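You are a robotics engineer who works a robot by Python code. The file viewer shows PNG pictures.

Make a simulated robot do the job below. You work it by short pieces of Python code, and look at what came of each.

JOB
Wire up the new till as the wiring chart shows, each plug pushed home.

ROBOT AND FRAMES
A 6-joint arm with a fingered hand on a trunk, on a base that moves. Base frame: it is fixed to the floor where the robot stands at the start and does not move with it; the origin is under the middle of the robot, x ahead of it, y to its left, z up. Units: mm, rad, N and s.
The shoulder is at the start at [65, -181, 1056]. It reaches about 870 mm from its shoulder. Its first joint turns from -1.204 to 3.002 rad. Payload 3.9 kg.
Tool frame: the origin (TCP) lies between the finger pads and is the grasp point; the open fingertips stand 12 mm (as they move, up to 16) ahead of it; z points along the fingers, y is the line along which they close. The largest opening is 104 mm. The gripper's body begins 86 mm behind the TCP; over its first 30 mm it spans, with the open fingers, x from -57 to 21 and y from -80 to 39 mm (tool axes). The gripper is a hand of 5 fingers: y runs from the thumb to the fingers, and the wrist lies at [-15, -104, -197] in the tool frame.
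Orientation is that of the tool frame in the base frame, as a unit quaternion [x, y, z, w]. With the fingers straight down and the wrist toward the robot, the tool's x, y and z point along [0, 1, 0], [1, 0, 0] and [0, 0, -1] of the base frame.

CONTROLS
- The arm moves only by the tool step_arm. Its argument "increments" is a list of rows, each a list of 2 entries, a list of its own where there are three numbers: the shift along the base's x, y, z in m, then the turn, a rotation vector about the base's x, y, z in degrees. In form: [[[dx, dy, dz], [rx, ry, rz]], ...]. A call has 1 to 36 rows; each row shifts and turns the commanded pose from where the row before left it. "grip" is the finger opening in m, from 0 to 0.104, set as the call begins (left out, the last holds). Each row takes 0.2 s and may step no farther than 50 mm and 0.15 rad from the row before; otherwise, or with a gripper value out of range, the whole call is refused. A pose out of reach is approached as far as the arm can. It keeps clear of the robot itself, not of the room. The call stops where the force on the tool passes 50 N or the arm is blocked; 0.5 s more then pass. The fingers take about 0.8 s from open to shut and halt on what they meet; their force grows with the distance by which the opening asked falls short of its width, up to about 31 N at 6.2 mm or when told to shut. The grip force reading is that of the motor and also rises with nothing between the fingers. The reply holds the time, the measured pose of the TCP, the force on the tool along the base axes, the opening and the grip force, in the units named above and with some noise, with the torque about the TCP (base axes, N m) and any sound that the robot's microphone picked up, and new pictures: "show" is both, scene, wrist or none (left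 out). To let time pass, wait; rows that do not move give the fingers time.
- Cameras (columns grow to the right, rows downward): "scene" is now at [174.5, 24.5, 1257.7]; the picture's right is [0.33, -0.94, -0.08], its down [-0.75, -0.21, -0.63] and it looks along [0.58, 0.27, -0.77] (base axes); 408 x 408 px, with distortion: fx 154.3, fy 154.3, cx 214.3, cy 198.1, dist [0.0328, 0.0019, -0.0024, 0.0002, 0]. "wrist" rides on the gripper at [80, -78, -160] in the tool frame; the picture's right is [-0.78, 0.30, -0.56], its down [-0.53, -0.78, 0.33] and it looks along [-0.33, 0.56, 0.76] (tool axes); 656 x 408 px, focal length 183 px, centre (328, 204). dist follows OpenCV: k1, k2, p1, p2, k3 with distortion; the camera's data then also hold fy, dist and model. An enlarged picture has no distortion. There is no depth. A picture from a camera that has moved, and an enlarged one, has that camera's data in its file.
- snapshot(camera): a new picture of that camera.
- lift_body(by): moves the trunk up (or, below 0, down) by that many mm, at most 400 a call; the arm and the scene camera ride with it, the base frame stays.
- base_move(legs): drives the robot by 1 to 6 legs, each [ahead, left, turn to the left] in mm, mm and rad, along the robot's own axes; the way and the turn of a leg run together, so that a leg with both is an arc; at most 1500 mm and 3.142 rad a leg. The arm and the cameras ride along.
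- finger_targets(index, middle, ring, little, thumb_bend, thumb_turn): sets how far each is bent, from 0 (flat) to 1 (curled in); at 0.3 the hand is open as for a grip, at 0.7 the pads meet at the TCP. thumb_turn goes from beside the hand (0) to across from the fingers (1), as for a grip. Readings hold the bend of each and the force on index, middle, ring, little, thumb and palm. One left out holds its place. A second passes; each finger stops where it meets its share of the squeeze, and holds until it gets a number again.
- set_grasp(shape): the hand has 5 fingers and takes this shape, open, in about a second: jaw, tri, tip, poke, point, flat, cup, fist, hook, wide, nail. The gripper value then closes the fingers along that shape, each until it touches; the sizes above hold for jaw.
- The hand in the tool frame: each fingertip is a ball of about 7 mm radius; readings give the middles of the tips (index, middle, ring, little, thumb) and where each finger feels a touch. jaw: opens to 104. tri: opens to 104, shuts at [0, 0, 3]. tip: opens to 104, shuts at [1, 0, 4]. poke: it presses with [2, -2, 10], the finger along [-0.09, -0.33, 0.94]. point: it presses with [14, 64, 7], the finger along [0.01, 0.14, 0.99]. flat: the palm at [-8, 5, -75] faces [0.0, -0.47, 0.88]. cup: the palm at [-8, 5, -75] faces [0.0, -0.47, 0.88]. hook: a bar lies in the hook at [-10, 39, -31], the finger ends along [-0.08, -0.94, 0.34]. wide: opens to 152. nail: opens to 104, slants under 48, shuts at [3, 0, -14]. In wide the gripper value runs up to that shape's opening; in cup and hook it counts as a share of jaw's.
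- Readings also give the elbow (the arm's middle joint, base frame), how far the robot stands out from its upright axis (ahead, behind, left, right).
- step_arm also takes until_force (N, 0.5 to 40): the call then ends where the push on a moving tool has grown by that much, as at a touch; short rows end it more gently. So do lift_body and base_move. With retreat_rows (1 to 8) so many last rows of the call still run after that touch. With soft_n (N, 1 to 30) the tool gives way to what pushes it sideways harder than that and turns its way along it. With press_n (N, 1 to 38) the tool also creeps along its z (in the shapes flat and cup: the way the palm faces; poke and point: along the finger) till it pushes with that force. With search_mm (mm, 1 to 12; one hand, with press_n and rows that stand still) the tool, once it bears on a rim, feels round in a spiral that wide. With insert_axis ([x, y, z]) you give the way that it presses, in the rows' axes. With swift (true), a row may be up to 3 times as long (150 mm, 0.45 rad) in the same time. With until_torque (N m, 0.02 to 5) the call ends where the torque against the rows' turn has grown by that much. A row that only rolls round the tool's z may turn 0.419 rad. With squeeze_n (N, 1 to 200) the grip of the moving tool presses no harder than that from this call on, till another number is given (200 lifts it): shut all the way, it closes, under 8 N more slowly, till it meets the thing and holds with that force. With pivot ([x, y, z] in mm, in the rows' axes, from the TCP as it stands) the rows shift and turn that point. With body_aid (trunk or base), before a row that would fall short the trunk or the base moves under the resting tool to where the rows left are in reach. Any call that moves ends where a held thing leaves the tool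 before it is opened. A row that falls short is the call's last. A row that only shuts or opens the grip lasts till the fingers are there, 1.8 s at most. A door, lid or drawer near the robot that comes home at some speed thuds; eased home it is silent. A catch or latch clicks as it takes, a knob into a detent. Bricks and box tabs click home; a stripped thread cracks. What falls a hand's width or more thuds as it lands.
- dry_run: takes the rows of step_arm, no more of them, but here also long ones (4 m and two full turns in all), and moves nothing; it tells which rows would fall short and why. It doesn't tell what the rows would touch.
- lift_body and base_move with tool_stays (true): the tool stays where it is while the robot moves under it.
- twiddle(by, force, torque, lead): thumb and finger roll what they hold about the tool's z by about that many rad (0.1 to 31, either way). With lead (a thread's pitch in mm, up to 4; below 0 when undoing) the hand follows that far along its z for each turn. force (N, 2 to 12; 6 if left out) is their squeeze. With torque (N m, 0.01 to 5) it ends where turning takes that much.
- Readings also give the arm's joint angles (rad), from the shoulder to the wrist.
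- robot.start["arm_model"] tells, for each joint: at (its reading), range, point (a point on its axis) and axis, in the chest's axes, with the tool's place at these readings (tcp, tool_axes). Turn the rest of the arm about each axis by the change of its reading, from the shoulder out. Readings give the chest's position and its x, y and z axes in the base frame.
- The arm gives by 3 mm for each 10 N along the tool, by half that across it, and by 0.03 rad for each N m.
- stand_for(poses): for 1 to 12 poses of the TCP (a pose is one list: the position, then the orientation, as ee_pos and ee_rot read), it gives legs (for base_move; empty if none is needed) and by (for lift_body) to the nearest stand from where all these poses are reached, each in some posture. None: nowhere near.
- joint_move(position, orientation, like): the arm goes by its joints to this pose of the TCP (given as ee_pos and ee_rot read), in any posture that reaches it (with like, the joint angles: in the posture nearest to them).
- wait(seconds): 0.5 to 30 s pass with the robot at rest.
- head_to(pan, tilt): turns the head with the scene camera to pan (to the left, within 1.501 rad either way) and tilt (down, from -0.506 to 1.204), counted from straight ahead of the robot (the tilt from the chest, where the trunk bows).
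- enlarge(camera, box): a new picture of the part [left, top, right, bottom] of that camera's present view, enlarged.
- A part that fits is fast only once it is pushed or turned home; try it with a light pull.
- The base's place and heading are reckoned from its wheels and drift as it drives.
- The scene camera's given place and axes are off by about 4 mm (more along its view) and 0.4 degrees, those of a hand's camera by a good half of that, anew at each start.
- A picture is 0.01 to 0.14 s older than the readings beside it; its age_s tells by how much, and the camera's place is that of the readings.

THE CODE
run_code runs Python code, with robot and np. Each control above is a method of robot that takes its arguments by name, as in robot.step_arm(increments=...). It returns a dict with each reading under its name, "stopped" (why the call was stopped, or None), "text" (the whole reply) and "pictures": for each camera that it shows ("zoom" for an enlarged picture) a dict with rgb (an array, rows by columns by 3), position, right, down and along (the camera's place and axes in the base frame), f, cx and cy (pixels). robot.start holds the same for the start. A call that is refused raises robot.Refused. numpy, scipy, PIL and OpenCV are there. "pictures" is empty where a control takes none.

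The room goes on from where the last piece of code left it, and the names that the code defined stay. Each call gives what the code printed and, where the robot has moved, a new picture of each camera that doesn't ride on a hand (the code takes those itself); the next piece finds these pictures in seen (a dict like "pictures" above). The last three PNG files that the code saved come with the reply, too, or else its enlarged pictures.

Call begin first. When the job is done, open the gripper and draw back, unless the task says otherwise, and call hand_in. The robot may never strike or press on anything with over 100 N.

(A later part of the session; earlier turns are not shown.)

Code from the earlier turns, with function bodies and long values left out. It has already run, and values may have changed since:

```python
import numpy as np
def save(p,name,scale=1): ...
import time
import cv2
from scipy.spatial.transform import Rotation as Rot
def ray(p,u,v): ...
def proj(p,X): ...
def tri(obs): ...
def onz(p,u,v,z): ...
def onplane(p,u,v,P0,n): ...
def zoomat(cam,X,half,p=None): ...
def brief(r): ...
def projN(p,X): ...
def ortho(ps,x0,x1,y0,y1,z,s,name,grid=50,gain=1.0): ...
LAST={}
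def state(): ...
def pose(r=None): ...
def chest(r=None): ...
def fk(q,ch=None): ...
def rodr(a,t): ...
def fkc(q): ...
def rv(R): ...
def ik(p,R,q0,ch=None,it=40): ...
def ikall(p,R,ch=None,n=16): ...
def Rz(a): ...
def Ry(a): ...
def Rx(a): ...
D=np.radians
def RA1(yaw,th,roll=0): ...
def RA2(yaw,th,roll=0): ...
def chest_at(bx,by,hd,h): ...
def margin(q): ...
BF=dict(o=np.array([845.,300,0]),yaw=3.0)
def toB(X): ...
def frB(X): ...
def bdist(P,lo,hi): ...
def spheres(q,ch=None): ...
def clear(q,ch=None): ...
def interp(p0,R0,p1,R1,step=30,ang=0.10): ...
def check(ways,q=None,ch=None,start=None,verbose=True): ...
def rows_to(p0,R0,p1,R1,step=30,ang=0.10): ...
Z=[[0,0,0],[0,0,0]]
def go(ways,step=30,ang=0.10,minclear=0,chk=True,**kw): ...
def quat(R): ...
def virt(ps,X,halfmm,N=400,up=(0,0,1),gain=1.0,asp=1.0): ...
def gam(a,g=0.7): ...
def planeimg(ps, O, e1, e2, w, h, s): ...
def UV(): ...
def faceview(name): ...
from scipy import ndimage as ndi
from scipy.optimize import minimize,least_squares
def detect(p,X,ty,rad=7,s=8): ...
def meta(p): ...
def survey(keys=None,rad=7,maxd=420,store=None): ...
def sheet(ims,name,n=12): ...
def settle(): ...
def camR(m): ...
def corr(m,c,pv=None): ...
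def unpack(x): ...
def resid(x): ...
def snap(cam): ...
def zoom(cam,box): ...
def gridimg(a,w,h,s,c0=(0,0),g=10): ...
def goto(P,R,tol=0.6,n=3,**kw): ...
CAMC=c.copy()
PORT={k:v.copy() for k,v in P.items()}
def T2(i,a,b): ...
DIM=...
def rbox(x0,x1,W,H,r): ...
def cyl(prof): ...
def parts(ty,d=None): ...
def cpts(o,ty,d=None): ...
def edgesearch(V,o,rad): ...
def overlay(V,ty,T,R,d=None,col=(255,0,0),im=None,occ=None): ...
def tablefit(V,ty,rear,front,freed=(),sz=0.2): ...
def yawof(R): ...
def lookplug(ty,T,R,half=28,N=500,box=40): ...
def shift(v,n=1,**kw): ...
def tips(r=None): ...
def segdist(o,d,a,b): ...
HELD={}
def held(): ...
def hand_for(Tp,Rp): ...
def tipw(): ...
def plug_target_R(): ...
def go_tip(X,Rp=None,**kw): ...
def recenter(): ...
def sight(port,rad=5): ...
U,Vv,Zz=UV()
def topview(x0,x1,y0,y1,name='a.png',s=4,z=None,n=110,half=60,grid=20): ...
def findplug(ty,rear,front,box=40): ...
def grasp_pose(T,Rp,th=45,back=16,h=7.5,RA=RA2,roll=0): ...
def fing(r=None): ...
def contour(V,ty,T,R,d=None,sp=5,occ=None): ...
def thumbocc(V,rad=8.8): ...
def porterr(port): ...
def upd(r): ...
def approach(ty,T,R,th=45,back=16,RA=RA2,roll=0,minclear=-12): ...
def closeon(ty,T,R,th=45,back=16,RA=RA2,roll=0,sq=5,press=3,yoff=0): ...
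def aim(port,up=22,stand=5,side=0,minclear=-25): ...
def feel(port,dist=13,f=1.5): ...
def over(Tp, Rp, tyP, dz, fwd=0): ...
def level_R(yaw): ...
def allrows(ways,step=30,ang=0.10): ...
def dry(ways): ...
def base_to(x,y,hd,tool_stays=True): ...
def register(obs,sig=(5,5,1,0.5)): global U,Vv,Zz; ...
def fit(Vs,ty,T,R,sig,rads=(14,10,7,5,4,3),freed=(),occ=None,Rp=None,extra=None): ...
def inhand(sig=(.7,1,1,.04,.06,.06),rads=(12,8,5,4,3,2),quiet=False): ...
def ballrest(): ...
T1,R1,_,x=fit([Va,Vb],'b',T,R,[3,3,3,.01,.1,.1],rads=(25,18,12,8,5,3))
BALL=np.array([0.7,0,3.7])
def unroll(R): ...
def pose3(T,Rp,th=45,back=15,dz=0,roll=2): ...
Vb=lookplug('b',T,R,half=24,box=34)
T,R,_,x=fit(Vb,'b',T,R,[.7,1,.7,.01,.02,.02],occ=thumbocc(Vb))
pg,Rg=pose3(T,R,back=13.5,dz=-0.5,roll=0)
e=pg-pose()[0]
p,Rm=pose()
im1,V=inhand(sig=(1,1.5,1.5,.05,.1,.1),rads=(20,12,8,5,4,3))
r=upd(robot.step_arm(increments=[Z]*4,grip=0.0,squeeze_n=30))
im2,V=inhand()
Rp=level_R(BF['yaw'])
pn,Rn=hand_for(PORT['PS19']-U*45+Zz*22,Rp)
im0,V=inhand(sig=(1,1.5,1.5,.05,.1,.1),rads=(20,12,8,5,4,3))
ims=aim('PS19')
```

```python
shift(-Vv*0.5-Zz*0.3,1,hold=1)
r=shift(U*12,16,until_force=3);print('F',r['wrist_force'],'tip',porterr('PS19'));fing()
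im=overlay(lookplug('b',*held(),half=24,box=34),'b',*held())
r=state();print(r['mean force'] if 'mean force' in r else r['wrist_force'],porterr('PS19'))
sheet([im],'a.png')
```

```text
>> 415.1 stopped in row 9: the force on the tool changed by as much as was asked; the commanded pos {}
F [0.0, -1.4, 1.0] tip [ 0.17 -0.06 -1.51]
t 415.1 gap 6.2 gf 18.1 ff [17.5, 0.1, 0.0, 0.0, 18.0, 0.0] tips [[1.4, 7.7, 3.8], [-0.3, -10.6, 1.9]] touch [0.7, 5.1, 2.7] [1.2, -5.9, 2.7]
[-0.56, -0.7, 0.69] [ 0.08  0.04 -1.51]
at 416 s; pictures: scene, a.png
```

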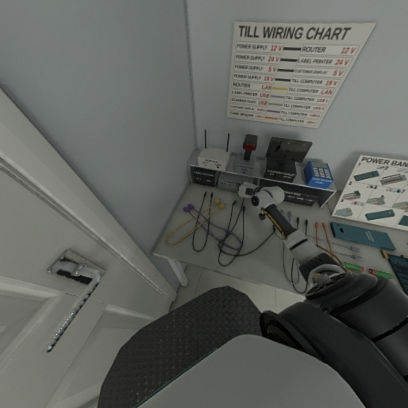

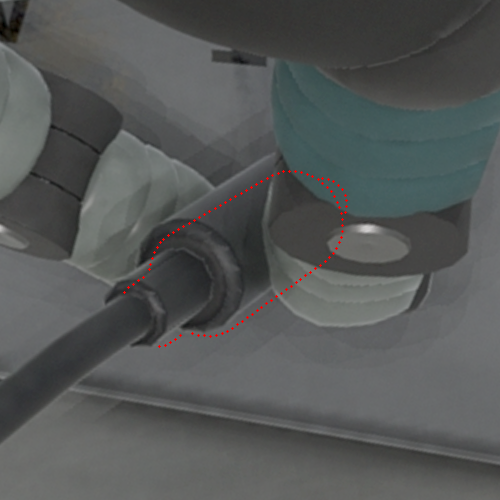

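```python
r=upd(robot.step_arm(increments=[Z]*6,press_n=10,search_mm=3,insert_axis=U.tolist()));print(r['text'][-600:]);brief(r);fing();print(porterr('PS19'))
im=overlay(lookplug('b',*held(),half=24,box=34),'b',*held())
sheet([im],'a.png')
```

```text
>> 432.6  {'the tool went since the first touch': [3.1, -1.5, 0.2]}
 -66.2], [-36.3, -4.6, -71.6], [0.9, -10.1, 1.8]]
touch: [[2.2, 6.3, 2.7], -, -, -, [1.3, -5.3, 2.2]]
joint angles: [0.152, 0.653, 0.0, 1.553, 0.819, -0.679, -1.246]
elbow: [430.4, 130.9, 934.5]
joints allow a turn about the tool's z of: [0.524, -2.094]
the tool went since the first touch: [3.1, -1.5, 0.2]
trunk travel left (down, up): [-301.0, 156.0]
robot x, y, heading: [110.5, 352.0, 0.749]
stands out: [571.0, 312.0, 284.0, 509.0]
chest position: [102.4, 343.6, 1196.9]
chest axes: [[0.7294, 0.6809, -0.0658], [-0.6822, 0.7311, 0.0034], [0.0504, 0.0424, 0.9978]]
head pan, tilt: [-0.45, 0.799]
t 432.6 pos [832.0, 384.5, 771.5] rot [-0.027, 0.922, 0.009, 0.387] F [-2.2, -0.9, 1.2] T [0.03, -0.02, 0.01] gap 6.1 gf 17.9 ff [17.1, 0.0, 0.0, 0.0, 18.2, 0.0] stop None
t 432.6 gap 6.1 gf 17.9 ff [17.1, 0.0, 0.0, 0.0, 18.2, 0.0] tips [[2.8, 9.0, 4.5], [0.9, -10.1, 1.8]] touch [2.2, 6.3, 2.7] [1.3, -5.3, 2.2]
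[ 3.79 -2.88 -1.99]
at 433 s; pictures: scene, a.png
```

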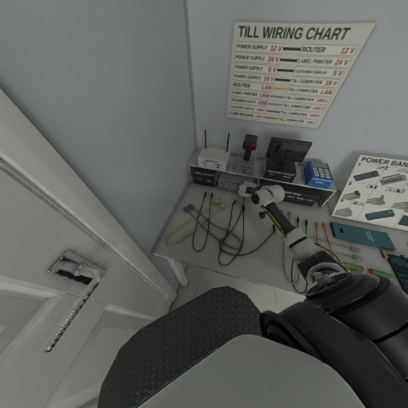

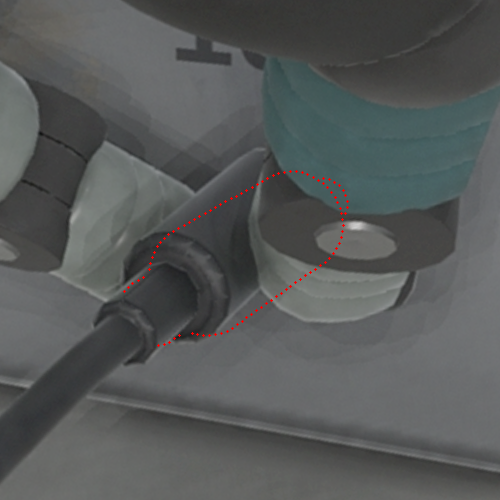

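```python
HELD['R']=HELD['R']@Ry(D(-6))
im1,V=inhand(sig=(1.5,1.5,1.5,.05,.1,.1),rads=(25,18,12,8,5,4,3));print(porterr('PS19'))
for k in ('T19','PS12','PS24'): sight(k)
T,R=held();X=T-R[:,0]*22;Vz=virt(zoomat('wrist',X,34),X,15,700)
a=np.clip((Vz['rgb'].astype(float)-10)*2.4,0,255).astype(np.uint8)
sheet([im1,a],'a.png')
S=snap('scene');save(zoomat('scene',PORT['PS19'],34,S),'b.png',1.5)
```

```text
in hand: pinch [-7.99 -0.16 -3.99] ypr [ 6.13 -3.77 -0.02] dx [-3.3   1.05  3.25] [ 0.35 -0.3   1.  ]
[ 0.12 -1.31  2.17]
port seen [ 0.   -0.82  0.65] 0.92 1.00
port seen [0.   1.01 0.67] 0.93 0.96
port seen [0.   0.69 0.67] 0.95 0.98
at 433 s; pictures: scene, a.png, b.png
```

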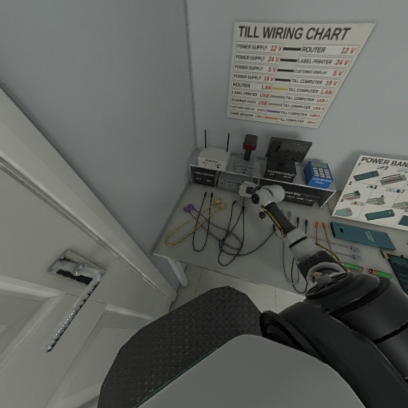

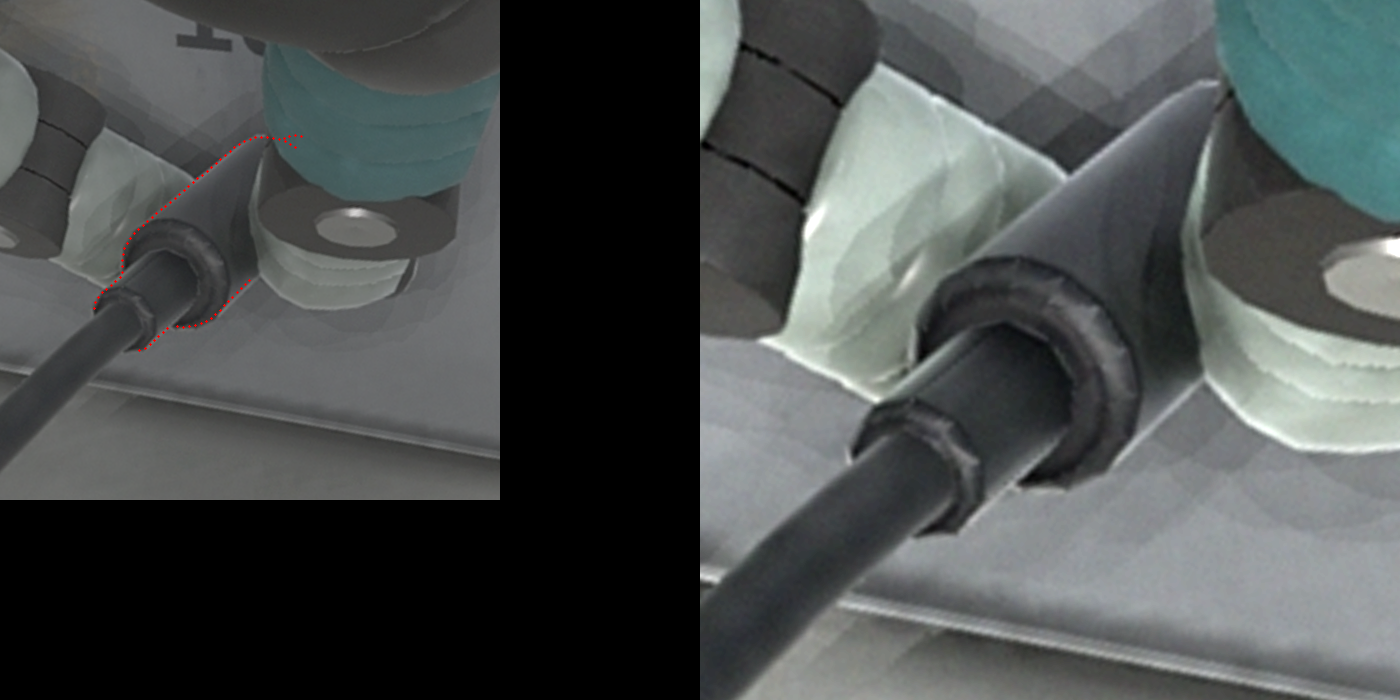

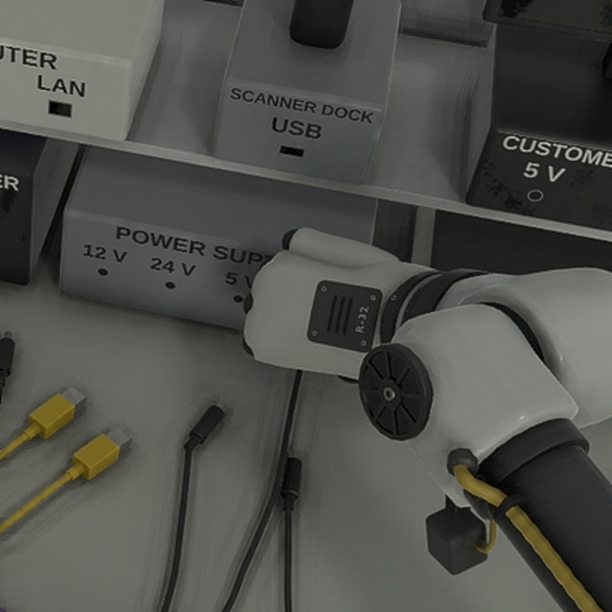

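```python
shift(-U*10,4,hold=1,squeeze_n=12);fing()
BV=dict(b1=1.1,b2=0.7)
def creases(V,ty,T,R,occ=None):
    L=DIM[ty]['L'];cam=R.T@(V['position']-T);out=[]
    if cam[0]>-40: return np.zeros((0,3)),np.zeros((0,4))
    a0=np.arctan2(cam[2],cam[1]);rings=[(-L-10+BV['b2'],2.97,16)]+([(-L+BV['b1'],DIM[ty]['W']/2-0.05,28)] if ty=='b' else [])
    P=[];Q=[]
    for x,r,n in rings:
        for a in a0+np.linspace(-1.35,1.35,n):
            f=lambda a:np.array([x,r*np.cos(a),r*np.sin(a)])
            q=proj(V,T+R@f(a));t=proj(V,T+R@f(a+.01))-q;nn=np.array([t[1],-t[0]])/np.linalg.norm(t)
            if nn@(q-proj(V,T+R@[x,0,0]))<0:nn=-nn
            if occ is None or not occ(q): P.append(f(a));Q.append([*q,*nn])
    return np.array(P).reshape(-1,3),np.array(Q).reshape(-1,4)
def creasesearch(V,Q,rad):
    ss=np.arange(-rad-1,rad+1.01,0.5);q=Q[:,:2];n=Q[:,2:];tg=np.c_[-n[:,1],n[:,0]];prof=0
    for tt in(-2,0,2):
        pts=q[:,None]+n[:,None]*ss[None,:,None]+tg[:,None]*tt
        prof=prof+ndi.map_coordinates(V['lab'][0],[pts[...,1],pts[...,0]],order=1,mode='nearest')/3
    g=prof[:,4:]-prof[:,:-4];s2=ss[2:-2]
    j=(g*np.exp(-s2**2/(2*(rad*0.9)**2))).argmax(1);gm=g[np.arange(len(j)),j]
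    return q+n*s2[j][:,None],np.clip((gm-1)/4,0,1)
def fit(Vs,ty,T,R,sig,rads=(14,10,7,5,4,3),freed=(),occ=None,Rp=None,extra=None,cre=True):
    if isinstance(Vs,dict):Vs=[Vs]
    x=np.zeros(6);Rp=R if Rp is None else Rp;sig=np.array(sig,float);piv=np.array([-20.,0,0])
    def st(x):
        R1=Rot.from_rotvec(Rp@x[3:6]).as_matrix()@R
        return T+R@piv+Rp@x[:3]-R1@piv,R1
    for rad in rads:
        T1,R1=st(x);data=[]
        for V in Vs:
            oc=V.get('occ',occ);o=contour(V,ty,T1,R1,None,occ=oc);q,w=edgesearch(V,o,rad);data.append((V,o[:,6:8],q,w,cpts(o,ty)))
            if cre and ty=='b':
                P,Q=creases(V,ty,T1,R1,oc)
                if len(P): q,w=creasesearch(V,Q,rad);data.append((V,Q[:,2:],q,w*1.2,P))
        def res(x):
            T1,R1=st(x);r=[]
            for V,n,q,w,P in data:
                dd=T1+P@R1.T-V['position'];c2=dd@V['along'];uv=np.c_[V['cx']+V['f']*(dd@V['right'])/c2,V['cy']+V['f']*(dd@V['down'])/c2]
                e=((uv-q)*n).sum(1)/max(rad/3,1.2)
                r.append(0.75*w*np.sign(e)*np.sqrt(np.log1p(e*e)))
            if extra: r.append(np.atleast_1d(extra(T1,R1)))
            return np.r_[np.concatenate(r),x/sig]
        so=least_squares(res,x,x_scale=sig,max_nfev=15);x=so.x
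    FITQ['cost']=so.cost/max(1,len(so.fun));T1,R1=st(x);return T1,R1,None,x
FITQ={}
_overlay=overlay
def overlay(V,ty,T,R,d=None,col=(255,0,0),im=None,occ=None):
    im=np.clip((gam(V['rgb']).astype(float)-30)*1.5,0,255).astype(np.uint8) if im is None else im
    im=_overlay(V,ty,T,R,d,col,im,occ)
    if ty=='b':
        for q in creases(V,ty,T,R,occ)[1][::2,:2]: cv2.circle(im,(int(round(q[0])),int(round(q[1]))),1,(0,255,0),-1)
    return im
# calibrate on the free plug K2-left, fully visible from here
state();Tk,Rk,imk=findplug('b',(733,424),(756,410))
sheet([imk],'a.png');save(virt(zoomat('wrist',[740,410,746],70),[740,410,746],60,600),'b.png')
```

```text
t 434.4 gap 5.4 gf 12.3 ff [10.8, 0.1, 0.0, 0.1, 10.8, 0.0] tips [[1.1, 8.8, 4.0], [5.0, -9.9, 3.0]] touch [2.6, 5.3, 3.9] [3.3, -5.9, 3.0]
plug [757.32 411.85 746.07] yaw -35.7 [ 0.79  3.79  0.01  0.    0.02 -0.08]
at 435 s; pictures: scene, a.png, b.png
```

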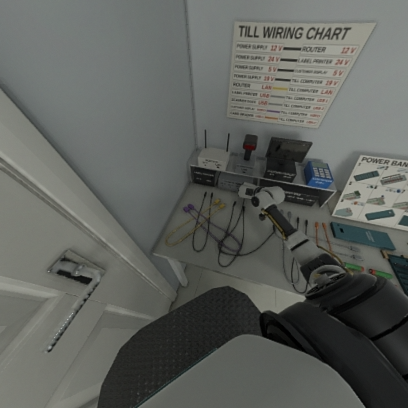

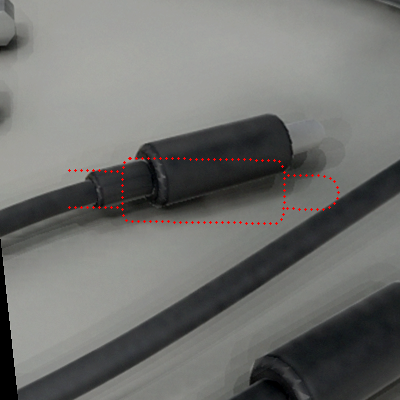

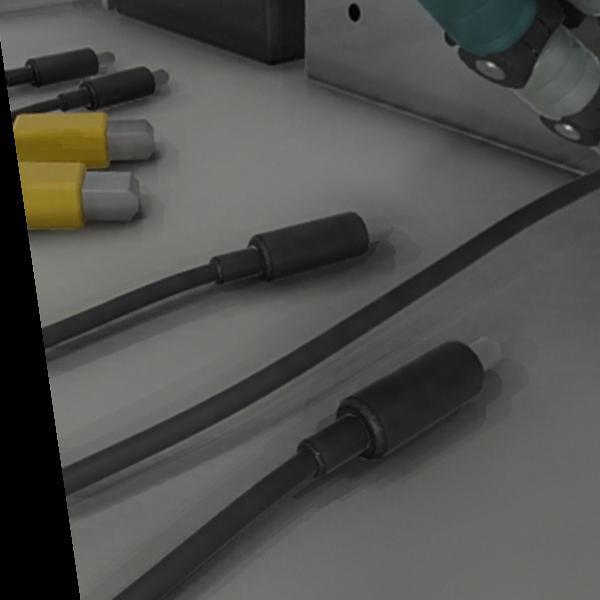

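```python
Vq=virt(zoomat('wrist',[740,410,746],70),[740,410,746],60,600)
a=onz(Vq,362,428,746.4);b=onz(Vq,462,366,746.4);print(a,b)
X=(a+b)/2;Vk=virt(zoomat('wrist',X,40),X,24,500);R=Rz(np.arctan2(*(b-a)[1::-1]));T=X+R[:,0]*12.9
Tk,Rk,_,x=fit(Vk,'b',T,R,[2,2,.5,.01,.02,.05],cre=False);print(x,FITQ)
for k in ('b1','b2'):
    for v in np.arange(0.2,2.3,0.4):
        old=BV[k];BV[k]=v;P,Q=creases(Vk,'b',Tk,Rk);q,w=creasesearch(Vk,Q,4);m=(P[:,0]<-30) if k=='b2' else (P[:,0]>-30)
        print(k,round(v,1),np.median(((q-Q[:,:2])*Q[:,2:]).sum(1)[m]),w[m].mean().round(2));BV[k]=old
imk=overlay(Vk,'b',Tk,Rk)
im1,V=inhand(sig=(1.5,1.5,1.5,.05,.1,.1),rads=(25,18,12,8,5,4,3))
sheet([imk,im1],'a.png')
```

```text
[724.14 371.67 746.4 ] [749.09 374.25 746.4 ]
[-2.15 -1.19  1.51  0.    0.   -0.  ] {'cost': np.float64(0.1611467214315392)}
b1 0.2 -4.0 0.56
b1 0.6 3.9999999999999947 0.31
b1 1.0 2.4999999999999893 0.92
b1 1.4 -0.2499999999999954 0.92
b1 1.8 -3.499999999999996 0.84
b1 2.2 2.25 0.34
b2 0.2 -0.7499999999999879 0.84
b2 0.6 1.000000000000007 0.79
b2 1.0 -1.999999999999991 0.77
b2 1.4 -0.9999999999999908 0.4
b2 1.8 2.0000000000000027 0.38
b2 2.2 1.9999999999999898 0.41
in hand: pinch [-9.2   1.25 -3.28] ypr [ 4.32  1.04 -0.25] dx [ 1.16 -1.84 -0.88] [-0.29  4.61 -1.8 ]
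at 436 s; pictures: scene, a.png
```

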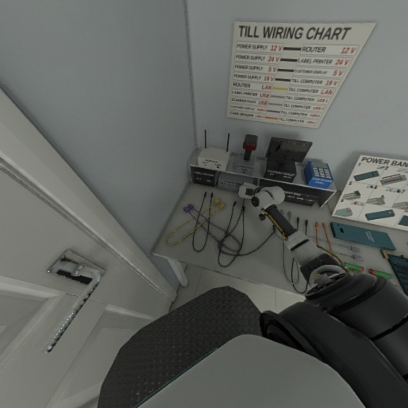

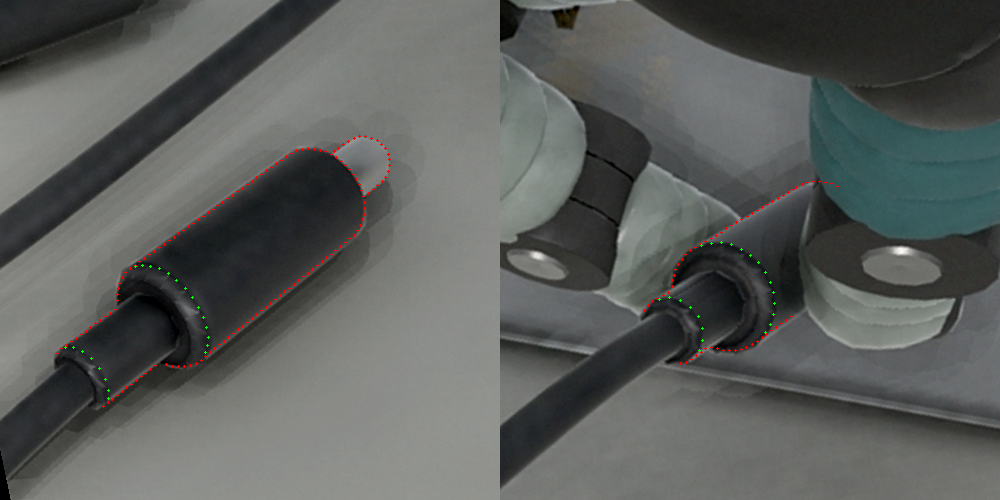

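```python
BV.update(b1=1.35,b2=0.72)
def localfix(keys,quiet=False):
    ob=[];ims,out=survey(keys=keys,store=ob,rad=4)
    if not ob: print('no ports seen');return np.zeros(3)
    def res(x): return np.r_[np.concatenate([(proj(m,PORT[k]+x)-uv)/1.0 for k,m,uv in ob]),x/[1.0,2,2]]
    s=least_squares(res,np.zeros(3),loss='soft_l1')
    if not quiet:print('local',[o[0] for o in ob],s.x@Rz(D(BF['yaw'])),'rms %.2f'%np.sqrt(np.mean(s.fun[:-3]**2)))
    return s.x
def align(port,keys,stand=3,n=3,tol=0.35):
    for i in range(n):
        im,V=inhand();off=localfix(keys);e=(tipw()-PORT[port]-off)@Rz(D(BF['yaw']));print('tip error',e)
        if np.hypot(e[1],e[2])<tol and abs(e[0]+stand)<2: break
        shift(-U*(e[0]+stand)-Vv*e[1]-Zz*e[2],2,hold=1)
    return im,e
NB=['T19','TLAN','PS24','PS12']
im,e=align('PS19',NB)
r=shift(U*9,14,until_force=4);print('F',r['wrist_force'],'tip',porterr('PS19'));fing()
im2,e=align('PS19',NB,n=1,tol=99,stand=0) if False else (inhand()[0],0);off=localfix(NB);print((tipw()-PORT['PS19']-off)@Rz(D(BF['yaw'])),LAST.get('mean force'))
sheet([im,im2],'a.png')
```

```text
in hand: pinch [-9.39  1.08 -3.14] ypr [ 4.46  1.05 -0.35] dx [ 0.19  0.15 -0.14] [-0.1   0.    0.14]
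local ['T19', 'PS12'] [-0.1  -0.36  0.37] rms 0.67
tip error [-8.55 -2.4  -2.47]
in hand: pinch [-9.13 -0.01 -1.78] ypr [10.05  4.16 -0.17] dx [-0.1   0.02 -0.76] [0.04 3.17 5.65]
local ['T19', 'PS24', 'PS12'] [-1.51  0.09 -0.74] rms 0.17
tip error [-0.39  2.75 -0.01]
in hand: pinch [-9.09  0.27 -2.19] ypr [ 9.57  4.8  -0.03] dx [-0.02 -0.18  0.54] [ 0.08  0.66 -0.53]
local ['T19', 'PS12'] [-0.45 -0.09 -0.33] rms 0.17
tip error [-4.23 -0.06 -2.23]
  >> 441.1 stopped in row 6: the force on the tool changed by as much as was asked; the commanded pos {}
F [-2.0, -0.4, -0.2] tip [-1.97  0.01  0.45]
t 441.1 gap 6.5 gf 11.8 ff [10.7, 0.0, 0.1, 0.1, 11.1, 0.0] tips [[0.7, 8.6, 4.1], [3.4, -11.1, 2.7]] touch [1.9, 5.3, 4.4] [1.3, -6.1, 3.5]
in hand: pinch [-9.03  0.47 -1.89] ypr [ 8.84  8.13 -0.46] dx [0.25 0.01 1.07] [-0.27  3.16 -0.65]
local ['T19', 'PS24', 'PS12'] [-0.83 -0.14  0.1 ] rms 0.46
[-0.97 -0.48 -0.25] [-2.89, 0.04, -0.39]
at 442 s; pictures: scene, a.png
```

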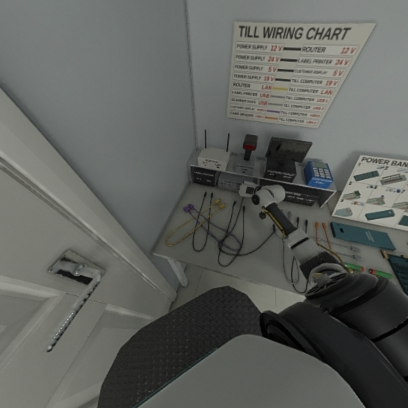

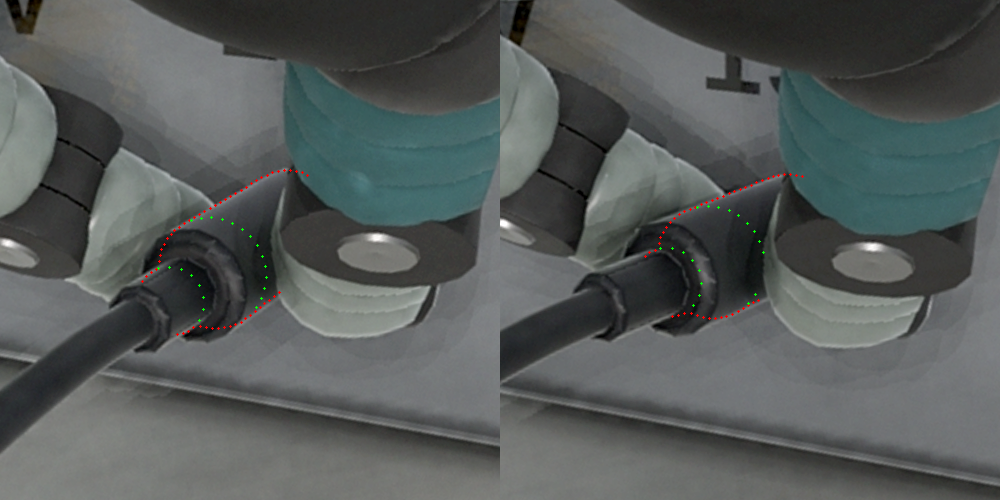

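```python
shift(-U*9,4,hold=1);fing()
def grads(V):
    if 'G' not in V:
        lab=cv2.cvtColor(gam(V['rgb']),cv2.COLOR_RGB2LAB).astype(np.float32)*[1,2,2]
        V['G']=np.stack([np.stack([ndi.gaussian_filter(lab[...,c],1.3,order=(0,1)),ndi.gaussian_filter(lab[...,c],1.3,order=(1,0))],-1) for c in range(3)],-2)
    return V['G']
def gsearch(V,ty,T,R,occ=None,rng_=(3.5,8,8),depthdir=None,N=6000,it=5,seed=0):
    # global search over shift of the rear (2, across the ray) and pitch, yaw (deg)
    G=grads(V);H,W=G.shape[:2];L=DIM[ty]['L'];piv=np.array([-L,0,0.])
    o=contour(V,ty,T,R,occ=occ,sp=4);P=cpts(o,ty);n=o[:,6:8];pol=np.zeros(len(P),bool)
    if ty=='b':
        Pc,Q=creases(V,ty,T,R,occ);P=np.r_[P,Pc,Pc];n=np.r_[n,Q[:,2:],Q[:,2:]];pol=np.r_[pol,np.ones(2*len(Pc),bool)]
    c=T+R@piv;Pl=P-piv
    def score(X,sel=slice(None)):
        out=[]
        for x in np.array_split(X,max(1,len(X)//2000)):
            Rr=Rot.from_rotvec(np.c_[np.zeros(len(x)),D(x[:,2]),D(x[:,3])]).as_matrix()
            w=c+x[:,:1,None]*V['right']+x[:,1:2,None]*V['down']+np.einsum('ij,njk,pk->npi',R,Rr,Pl[sel],optimize=True)-V['position']
            z=w@V['along'];u=np.clip(np.rint(V['cx']+V['f']*(w@V['right'])/z),0,W-1).astype(int);v=np.clip(np.rint(V['cy']+V['f']*(w@V['down'])/z),0,H-1).astype(int)
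            g=G[v,u];gn=(g*n[sel][None,:,None,:]).sum(-1);gt=g[...,0,0]*n[sel][:,1]-g[...,0,1]*n[sel][:,0]
            s=np.where(pol[sel],2*gn[...,0],np.linalg.norm(gn,axis=-1))-np.abs(gt)
            out.append(np.tanh(s/3).mean(1))
        return np.concatenate(out)
    a=np.arange(-rng_[0],rng_[0]+.01,0.15);X=np.array([[i,j,0,0] for i in a for j in a])
    s=score(X,np.where(np.abs(Pl[:,0])<4.5)[0]) if ty=='b' else score(X)
    S=s.reshape(len(a),len(a));pk=np.where((S==ndi.maximum_filter(S,3)).ravel())[0];pk=pk[np.argsort(-s[pk])[:8]]
    X=np.array([[*X[k,:2],p,y] for k in pk for p in np.arange(-rng_[1],rng_[1]+.01,1.) for y in np.arange(-rng_[2],rng_[2]+.01,1.)])
    rg=np.random.default_rng(seed)
    for i in range(it):
        s=score(X)-0.01*((X[:,0]**2+X[:,1]**2)/rng_[0]**2+(X[:,2]/rng_[1])**2+(X[:,3]/rng_[2])**2);top=X[np.argsort(-s)[:40]];best=top[0];bs=s.max()
        X=np.r_[top,np.repeat(top,40,0)+rg.normal(size=(1600,4))*np.array([.15,.15,.7,.7])*(1.5 if ty!='b' else 1)*0.7**i]
    R1=R@Rot.from_rotvec([0,D(best[2]),D(best[3])]).as_matrix()
    return c+best[0]*V['right']+best[1]*V['down']-R1@piv,R1,bs,best
def inhand(rng_=(2.5,7,7),quiet=False,sig=(1,1,1,.04,.03,.03),rads=None,wait=True):
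    if wait:state()
    ty=HELD['ty'];T,R=held();V=lookplug(ty,T,R,half=24,box=34);occ=thumbocc(V);p,Rm=pose();c=p+Rm@tips().mean(0)
    T0,R0,sc,b=gsearch(V,ty,T,R,occ,rng_)
    # slide along the ray so that the plug lies midway between the fingertips (weighted with where it was)
    d=T0-R0[:,0]*25-V['position'];d/=np.linalg.norm(d);y=R0[:,1] if ty!='b' else np.cross(np.cross(R0[:,0],Rm[:,1]),R0[:,0])
    k=HELD.get('k',0.5);T0=T0+d*k*((c-T0)@y)/(d@y)
    T1,R1,_,x=fit(V,ty,T0,R0,[.3,.3,.3,sig[3],.03,.03],rads=(4,3,2) if ty=='b' else (8,5,4,3,2),occ=occ)
    HELD['T'],HELD['R']=Rm.T@(T1-p),Rm.T@R1;HELD['pinch']=R1.T@(c-T1);HELD['V']=V;HELD['score']=sc
    if not quiet:print('in hand: score %.2f pinch'%sc,HELD['pinch'],'ypr',np.degrees(Rot.from_matrix(R1).as_euler('ZYX')),'moved',b)
    return overlay(V,ty,T1,R1,occ=occ),V
HELD['R']=HELD['R']@Rz(D(-10))
t0=time.time();im1,V=inhand((5,12,12));print(time.time()-t0)
im2,V=inhand()
sheet([im1,im2],'a.png')
```

```text
t 443.0 gap 7.1 gf 12.3 ff [10.7, 0.0, 0.0, 0.0, 10.7, 0.1] tips [[0.7, 8.6, 4.1], [-2.7, -10.7, 2.3]] touch [0.3, 4.8, 3.1] [-1.4, -6.0, 2.9]
in hand: score 0.69 pinch [-10.49   0.47  -1.58] ypr [ 6.61 -1.37 -1.77] moved [ 4.56  0.38 -8.88  7.39]
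5.004513502120972
in hand: score 0.84 pinch [-10.59   0.31  -1.76] ypr [ 5.14 -1.21 -1.72] moved [-0.42  0.53  0.44 -1.18]
at 444 s; pictures: scene, a.png
```

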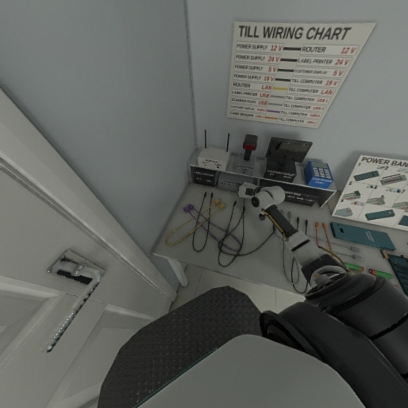

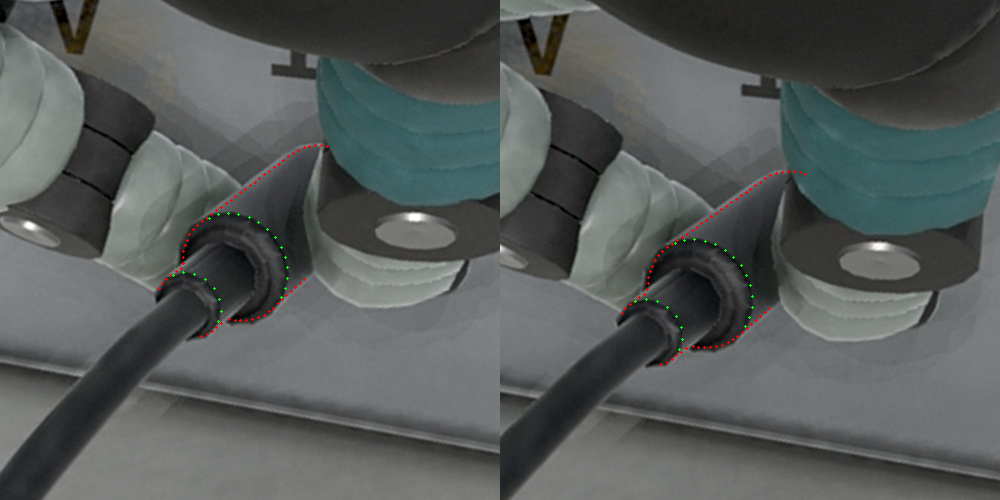

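```python
def tiperr(port,keys):
    im,V=inhand();
    if HELD['score']<0.72: im,V=inhand(wait=False)
    off=localfix(keys);e=(tipw()-PORT[port]-off)@Rz(D(BF['yaw']));print('  tip error',e);return im,e
def align(port,keys,stand=3,n=4,tol=0.4):
    for i in range(n):
        im,e=tiperr(port,keys)
        if HELD['score']<0.55: raise RuntimeError('poor fit')
        if np.hypot(e[1],e[2])<tol and abs(e[0]+stand)<2 or i==n-1: break
        shift(-U*(e[0]+stand)-Vv*e[1]-Zz*e[2],2,hold=1)
    return im,e
im,e=align('PS19',NB)
r=shift(U*9,18,until_force=2);print('F',r['wrist_force']);fing()
im2,e=tiperr('PS19',NB);print(LAST.get('mean force'))
sheet([im,im2],'a.png')
```

```text
in hand: score 0.84 pinch [-10.67   0.28  -1.71] ypr [ 5.16 -1.17 -1.71] moved [0.   0.02 0.36 0.29]
local ['T19', 'PS12'] [-0.83 -0.58  0.32] rms 0.13
  tip error [-6.31  0.14  3.41]
in hand: score 0.83 pinch [-12.36   0.69  -2.19] ypr [ 4.56 -1.44 -1.64] moved [ 0.45 -0.31  0.57 -0.18]
local ['T19', 'PS12'] [ 0.57 -0.3   0.42] rms 0.43
  tip error [-2.96 -1.44 -0.03]
in hand: score 0.76 pinch [-9.77 -0.43 -0.44] ypr [ 2.09 -1.02 -1.8 ] moved [-2.17  2.63  0.42 -2.41]
local ['T19', 'PS12'] [-2.5  -0.49 -0.13] rms 0.17
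  tip error [-3.65 -0.47 -0.98]
in hand: score 0.81 pinch [-9.29 -0.45 -2.63] ypr [ 2.83 -0.35 -1.65] moved [-0.06 -2.09  0.31  0.39]
local ['T19', 'PS12'] [-1.13 -0.26  1.25] rms 0.53
  tip error [-4.68  0.08  0.4 ]
  >> 452.0 stopped in row 14: the force on the tool changed by as much as was asked; the commanded po {}
F [-0.4, -0.4, -0.6]
t 452.0 gap 5.9 gf 11.7 ff [11.0, 0.0, 0.1, 0.0, 11.4, 0.0] tips [[3.2, 9.7, 4.1], [0.6, -11.4, 3.8]] touch [1.8, 5.1, 4.4] [0.0, -6.1, 3.6]
in hand: score 0.83 pinch [-9.43  0.32 -1.92] ypr [ 3.6  -1.49 -1.32] moved [ 0.06  2.1  -1.35  0.77]
local ['T19', 'PS24', 'PS12'] [-0.69  0.48 -0.97] rms 0.28
  tip error [-0.84 -0.95  1.24]
[-1.04, -0.37, 0.08]
at 453 s; pictures: scene, a.png
```

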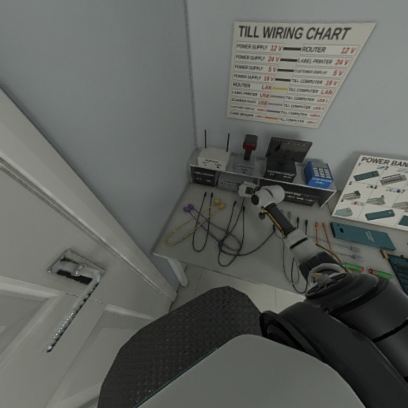

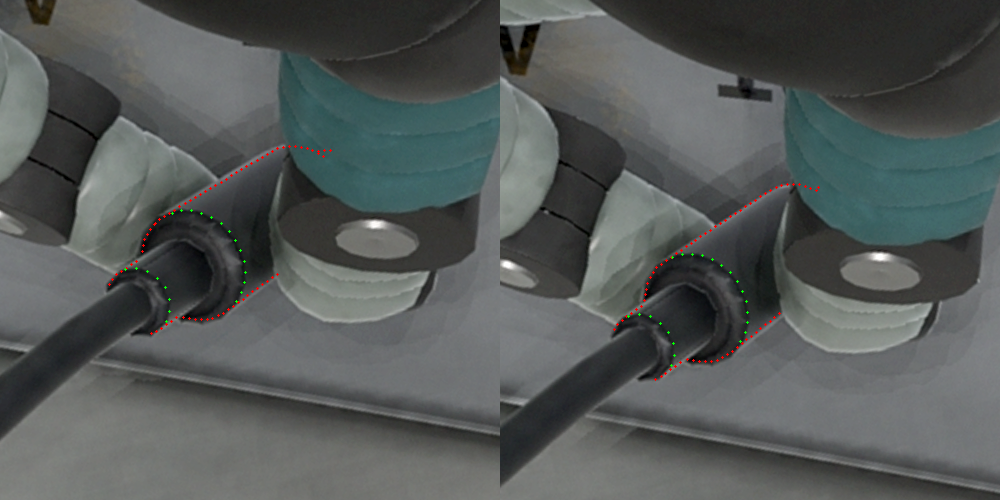

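```python
shift(-U*4,2,hold=1)
PCs=[];RCs=[]
for i in range(10):
    r=shift(-U*(0.6 if i%2==0 else -0.6),1,hold=1);w=snap('wrist');p,Rm=pose();PCs.append(Rm.T@(w['position']-p));RCs.append(Rm.T@camR(w))
PCs=np.array(PCs);print(PCs.mean(0),PCs.std(0));RC=Rot.from_matrix(np.array(RCs)).mean().as_matrix();print(RC.T,np.std([rv(a@RC.T) for a in RCs],0)*1000)
print(np.array([80,-78,-160])+RC@CAMC[:3])
```

```text
[  78.49  -79.85 -163.24] [0.63 0.66 0.52]
[[-0.77  0.3  -0.56]
 [-0.54 -0.78  0.33]
 [-0.33  0.56  0.76]] [0.58 1.75 0.49]
[  78.31  -79.17 -162.24]
at 458 s; pictures: scene
```

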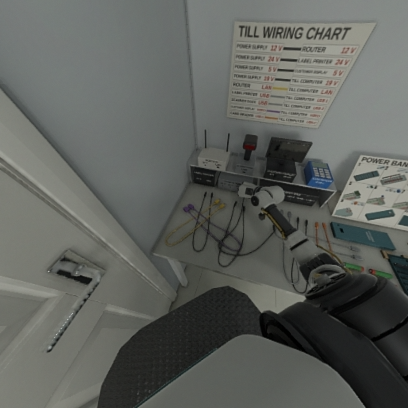

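```python
PC=np.array([78.4,-79.6,-162.8])
def state(wait=True):
    r=upd(robot.wait(seconds=0.5)) if wait else LAST
    w=snap('wrist');u_,s_,v_=np.linalg.svd(camR(w)@RC.T);Rm=u_@v_
    LAST['ee_pos']=(w['position']-Rm@PC).round(2).tolist();LAST['ee_rot']=Rot.from_matrix(Rm).as_quat().round(4).tolist();LAST['w']=w
    return LAST
def slide_ray(du):
    p,Rm=pose();d=Rm@(HELD['T']-HELD['R'][:,0]*25-PC);d/=d@U;HELD['T']=HELD['T']+Rm.T@(d*du)
def poke(dist=9,f=2):
    r=shift(U*dist,int(dist*2),until_force=f);return r
HELD['k']=0.5
im,e=tiperr('PS19',NB)
shift(-U*(e[0]+3)-Vv*e[1]-Zz*(e[2]+7),3,hold=1)
poke(7,2);im1,e=tiperr('PS19',NB);print(LAST['mean force']);slide_ray(0.15-e[0]);HELD['k']=0
shift(-U*3,2);shift(Zz*7,3,hold=1)
im2,e=align('PS19',NB,tol=0.3)
poke(9,2.5);fing()
im3,e=tiperr('PS19',NB);print(LAST['mean force'])
sheet([im1,im2,im3],'a.png')
```

```text
in hand: score 0.84 pinch [-11.35   0.69  -2.16] ypr [ 1.27  0.17 -1.  ] moved [ 0.32 -1.03  1.99 -2.  ]
local ['T19', 'PS12'] [-1.59  0.63  0.01] rms 0.30
  tip error [-4.03 -0.83 -1.28]
  >> 462.0 stopped in row 8: the force on the tool changed by as much as was asked; the commanded pos {}
in hand: score 0.82 pinch [-11.56   0.43  -2.21] ypr [ 1.25 -0.49 -1.41] moved [-0.11  0.1  -0.57  0.2 ]
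local ['T19', 'PS12'] [-0.92  0.29  0.41] rms 0.12
  tip error [-0.44  0.7  -5.94]
[-0.27, -0.11, -0.25]
in hand: score 0.81 pinch [-12.09   0.44  -1.94] ypr [ 1.01 -0.05 -1.31] moved [0.2  0.04 0.52 0.16]
local ['T19', 'PS12'] [-0.99  0.33 -0.03] rms 0.53
  tip error [-1.8   0.4  -0.14]
in hand: score 0.81 pinch [-11.88   0.47  -1.85] ypr [ 1.   -0.17 -1.25] moved [-0.08  0.16  0.03  0.  ]
local ['T19', 'PS12'] [-1.15  0.27 -0.85] rms 0.43
  tip error [-3.35 -0.33 -0.18]
in hand: score 0.83 pinch [-11.82   0.55  -2.04] ypr [ 1.17 -0.21 -1.34] moved [ 0.04 -0.11  0.06  0.25]
local ['T19', 'PS12'] [-0.1  -0.16 -0.69] rms 0.04
  tip error [-2.63 -0.1   1.01]
in hand: score 0.83 pinch [-11.67   0.6   -2.07] ypr [ 1.14 -0.21 -1.43] moved [-0.    0.    0.28  0.31]
local ['T19', 'PS12'] [ 0.04 -1.37 -0.26] rms 0.45
  tip error [-3.03  0.43  0.08]
  >> 472.3 stopped in row 15: the force on the tool changed by as much as was asked; the commanded po {}
t 472.3 gap 6.0 gf 12.3 ff [11.3, 0.1, 0.0, 0.0, 11.3, 0.0] tips [[3.2, 9.7, 4.1], [1.6, -11.3, 2.9]] touch [3.9, 4.4, 4.5] [1.9, -6.4, 3.3]
in hand: score 0.84 pinch [-11.43   0.59  -2.16] ypr [ 1.34 -1.25 -1.51] moved [-0.09  0.29 -1.03  0.23]
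local ['T19', 'PS24', 'PS12'] [-0.26 -0.83 -0.43] rms 0.48
  tip error [ 1.27 -0.75  0.58]
[-0.63, -0.03, 0.0]
at 473 s; pictures: scene, a.png
```

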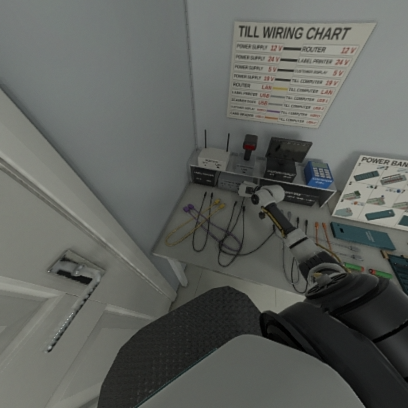

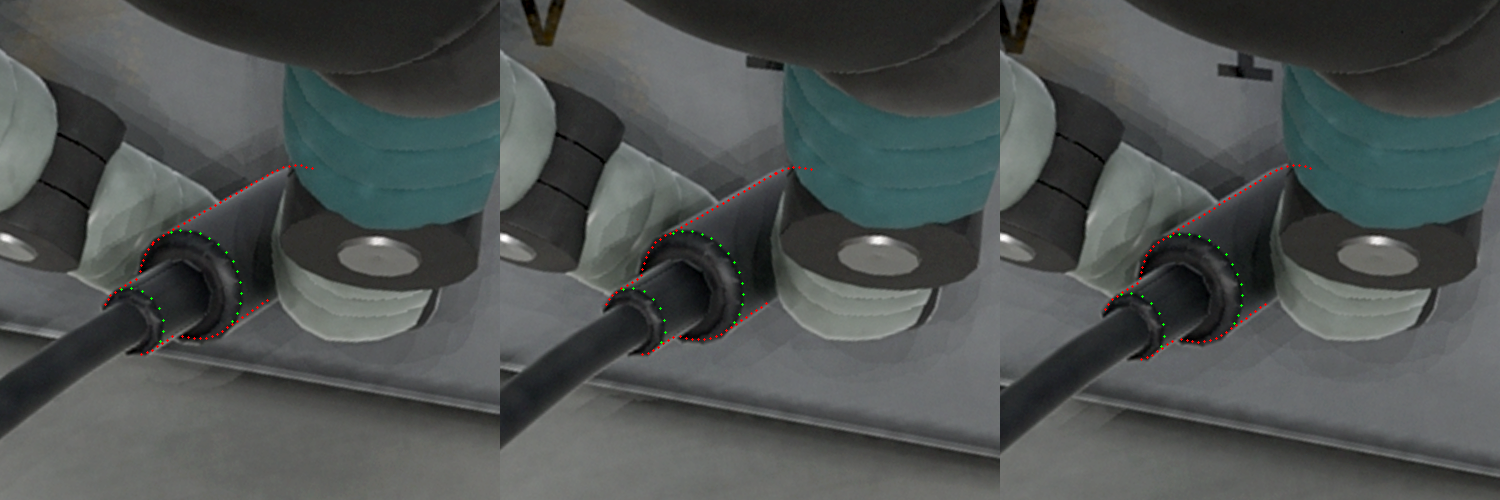

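```python
shift(Vv*0.5-Zz*0.4,1,hold=2,squeeze_n=25)
r=shift(U*6,12,until_force=8);brief(r);fing()
im3,e=tiperr('PS19',NB);print(LAST['mean force'])
sheet([im3],'a.png')
```

```text
t 476.1 pos [830.5, 388.9, 771.3] rot [-0.028, 0.923, 0.011, 0.385] F [-8.7, -0.4, 1.1] T [-0.01, 0.03, 0.03] gap 4.5 gf 25.2 ff [25.2, 0.0, 0.0, 0.0, 25.2, 0.0] stop None
t 476.1 gap 4.5 gf 25.2 ff [25.2, 0.0, 0.0, 0.0, 25.2, 0.0] tips [[1.3, 9.2, 4.6], [1.8, -10.3, 2.8]] touch [1.3, 5.8, 4.4] [1.9, -5.4, 3.5]
in hand: score 0.83 pinch [-9.84  0.28 -2.46] ypr [-2.42 -1.67 -1.11] moved [-1.8  -0.55 -0.73 -4.24]
local ['T19', 'PS24', 'PS12'] [-0.68  0.54 -0.63] rms 0.08
  tip error [ 2.7  -0.7   0.58]
[-8.02, 0.46, -0.38]
at 477 s; pictures: scene, a.png
```

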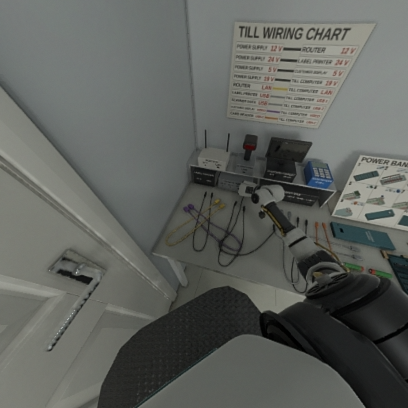

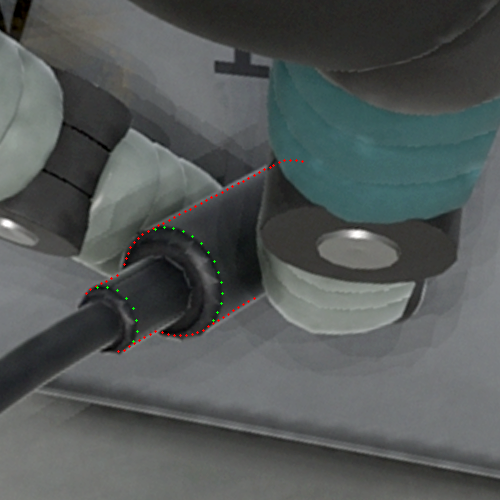

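```python
ims=[]
for i in range(3):
    shift(-U*1.7,2,hold=2);fing()
    im3,e=tiperr('PS19',NB);print(LAST['mean force']);ims.append(im3)
sheet(ims,'a.png')
```

```text
t 477.5 gap 4.3 gf 25.6 ff [24.8, 0.1, 0.1, 0.0, 25.1, 0.0] tips [[1.3, 9.2, 4.6], [0.8, -10.5, 2.4]] touch [1.3, 6.5, 3.5] [0.7, -4.6, 3.4]
in hand: score 0.81 pinch [-10.06   0.77  -2.07] ypr [-0.75 -0.36 -0.98] moved [ 1.03 -1.02  2.22  1.95]
local ['T19', 'PS24', 'PS12'] [-0.71  0.52 -0.7 ] rms 0.08
  tip error [ 3.09 -0.68  1.05]
[-6.62, -0.15, -0.36]
t 479.1 gap 4.6 gf 24.6 ff [23.6, 0.1, 0.1, 0.0, 25.0, 0.0] tips [[1.3, 9.2, 4.6], [-0.6, -10.6, 2.1]] touch [1.3, 5.1, 3.2] [-0.8, -6.5, 2.5]
in hand: score 0.81 pinch [-10.4    0.73  -2.77] ypr [ 1.79  0.38 -0.65] moved [ 1.15 -0.86  0.78  2.86]
local ['T19', 'PS24', 'PS12'] [-0.47 -0.87 -0.16] rms 0.14
  tip error [ 3.16 -0.96  1.23]
[-3.34, -1.65, -1.1]
t 480.6 gap 4.3 gf 24.9 ff [22.4, 0.1, 0.0, 0.0, 23.8, 0.1] tips [[1.3, 8.5, 4.3], [-1.1, -10.9, 2.5]] touch [0.7, 5.0, 3.6] [-1.0, -5.5, 2.8]
in hand: score 0.81 pinch [-10.25   0.58  -2.57] ypr [ 2.58  0.4  -0.27] moved [0.57 0.13 0.21 1.26]
local ['T19', 'PS24', 'PS12'] [-0.5  -0.85 -0.14] rms 0.13
  tip error [ 2.94 -0.95  1.27]
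[-1.08, -2.0, -0.58]
at 481 s; pictures: scene, a.png
```

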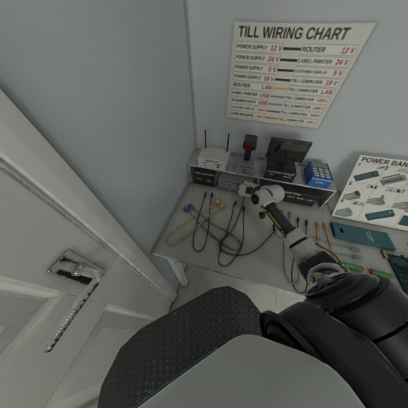

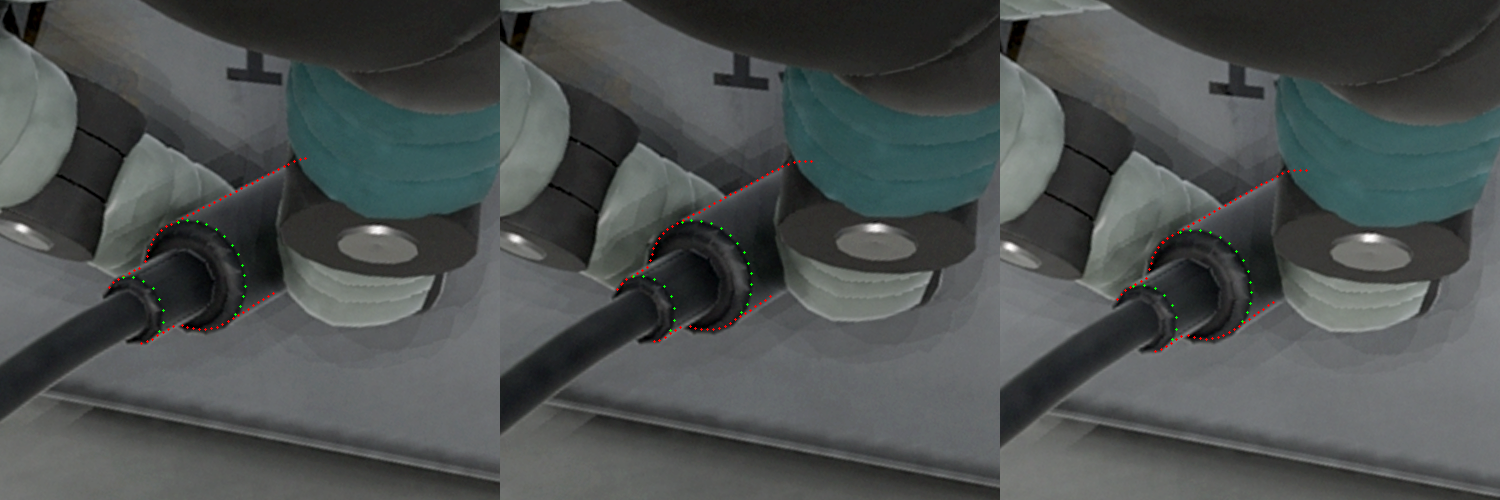

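```python
def force(t=1.0):
    r=upd(robot.wait(seconds=t));return np.array(r['mean force'])@Rz(D(BF['yaw']))
shift(-U*0.8,1,hold=1);print(force())
ims=[]
for v in (-Vv*2.5,-Vv*2,Vv*2,-Zz*2.5,Zz*2.5):
    shift(v,3,hold=1);f=force();im,e=tiperr('PS19',NB);print('moved',v.round(1),'force',f);ims.append(im)
sheet(ims[1::2],'a.png')
```

```text
[-0.3  -3.24 -0.76]
in hand: score 0.81 pinch [-10.24   0.46  -2.75] ypr [ 3.   -0.87 -0.04] moved [-0.03  0.45 -1.36  0.39]
local ['T19', 'PS24', 'PS12'] [-0.63 -0.76 -0.41] rms 0.44
  tip error [ 2.41 -0.97  1.36]
moved [ 0.1 -2.5 -0. ] force [ 1.71 -0.64 -0.39]
in hand: score 0.83 pinch [-9.85  0.82 -2.08] ypr [ 7.55 -0.07 -0.74] moved [ 0.61 -0.21  0.62  4.46]
local ['T19', 'PS24', 'PS12'] [-1.32 -0.04 -0.41] rms 0.15
  tip error [ 2.12 -0.99  1.35]
moved [ 0.1 -2.  -0. ] force [ 1.54  3.02 -0.89]
in hand: score 0.81 pinch [-9.8   0.73 -2.66] ypr [ 5.42 -1.   -0.83] moved [-0.35  0.69 -0.13 -2.46]
local ['T19', 'PS24', 'PS12'] [-0.57  0.52  0.34] rms 0.19
  tip error [ 1.91 -0.83  1.24]
moved [-0.1  2.   0. ] force [0.25 0.37 0.04]
in hand: score 0.82 pinch [-9.45  1.07 -2.79] ypr [ 3.91 -4.47 -0.84] moved [-0.27  0.93 -3.32 -1.9 ]
local ['T19', 'PS24', 'PS12'] [-1.69 -0.24  0.82] rms 0.62
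  tip error [ 1.47 -1.27  0.89]
moved [-0.  -0.  -2.5] force [0.54 0.05 1.68]
in hand: score 0.84 pinch [-9.37  1.14 -2.41] ypr [ 4.67 -0.45 -0.85] moved [ 0.02 -0.71  4.2   0.36]
local ['T19', 'PS24', 'PS12'] [ 0.23 -0.23  0.68] rms 0.63
  tip error [ 1.45 -1.01  1.26]
moved [0.  0.  2.5] force [-0.85  1.65 -0.64]
at 495 s; pictures: scene, a.png
```

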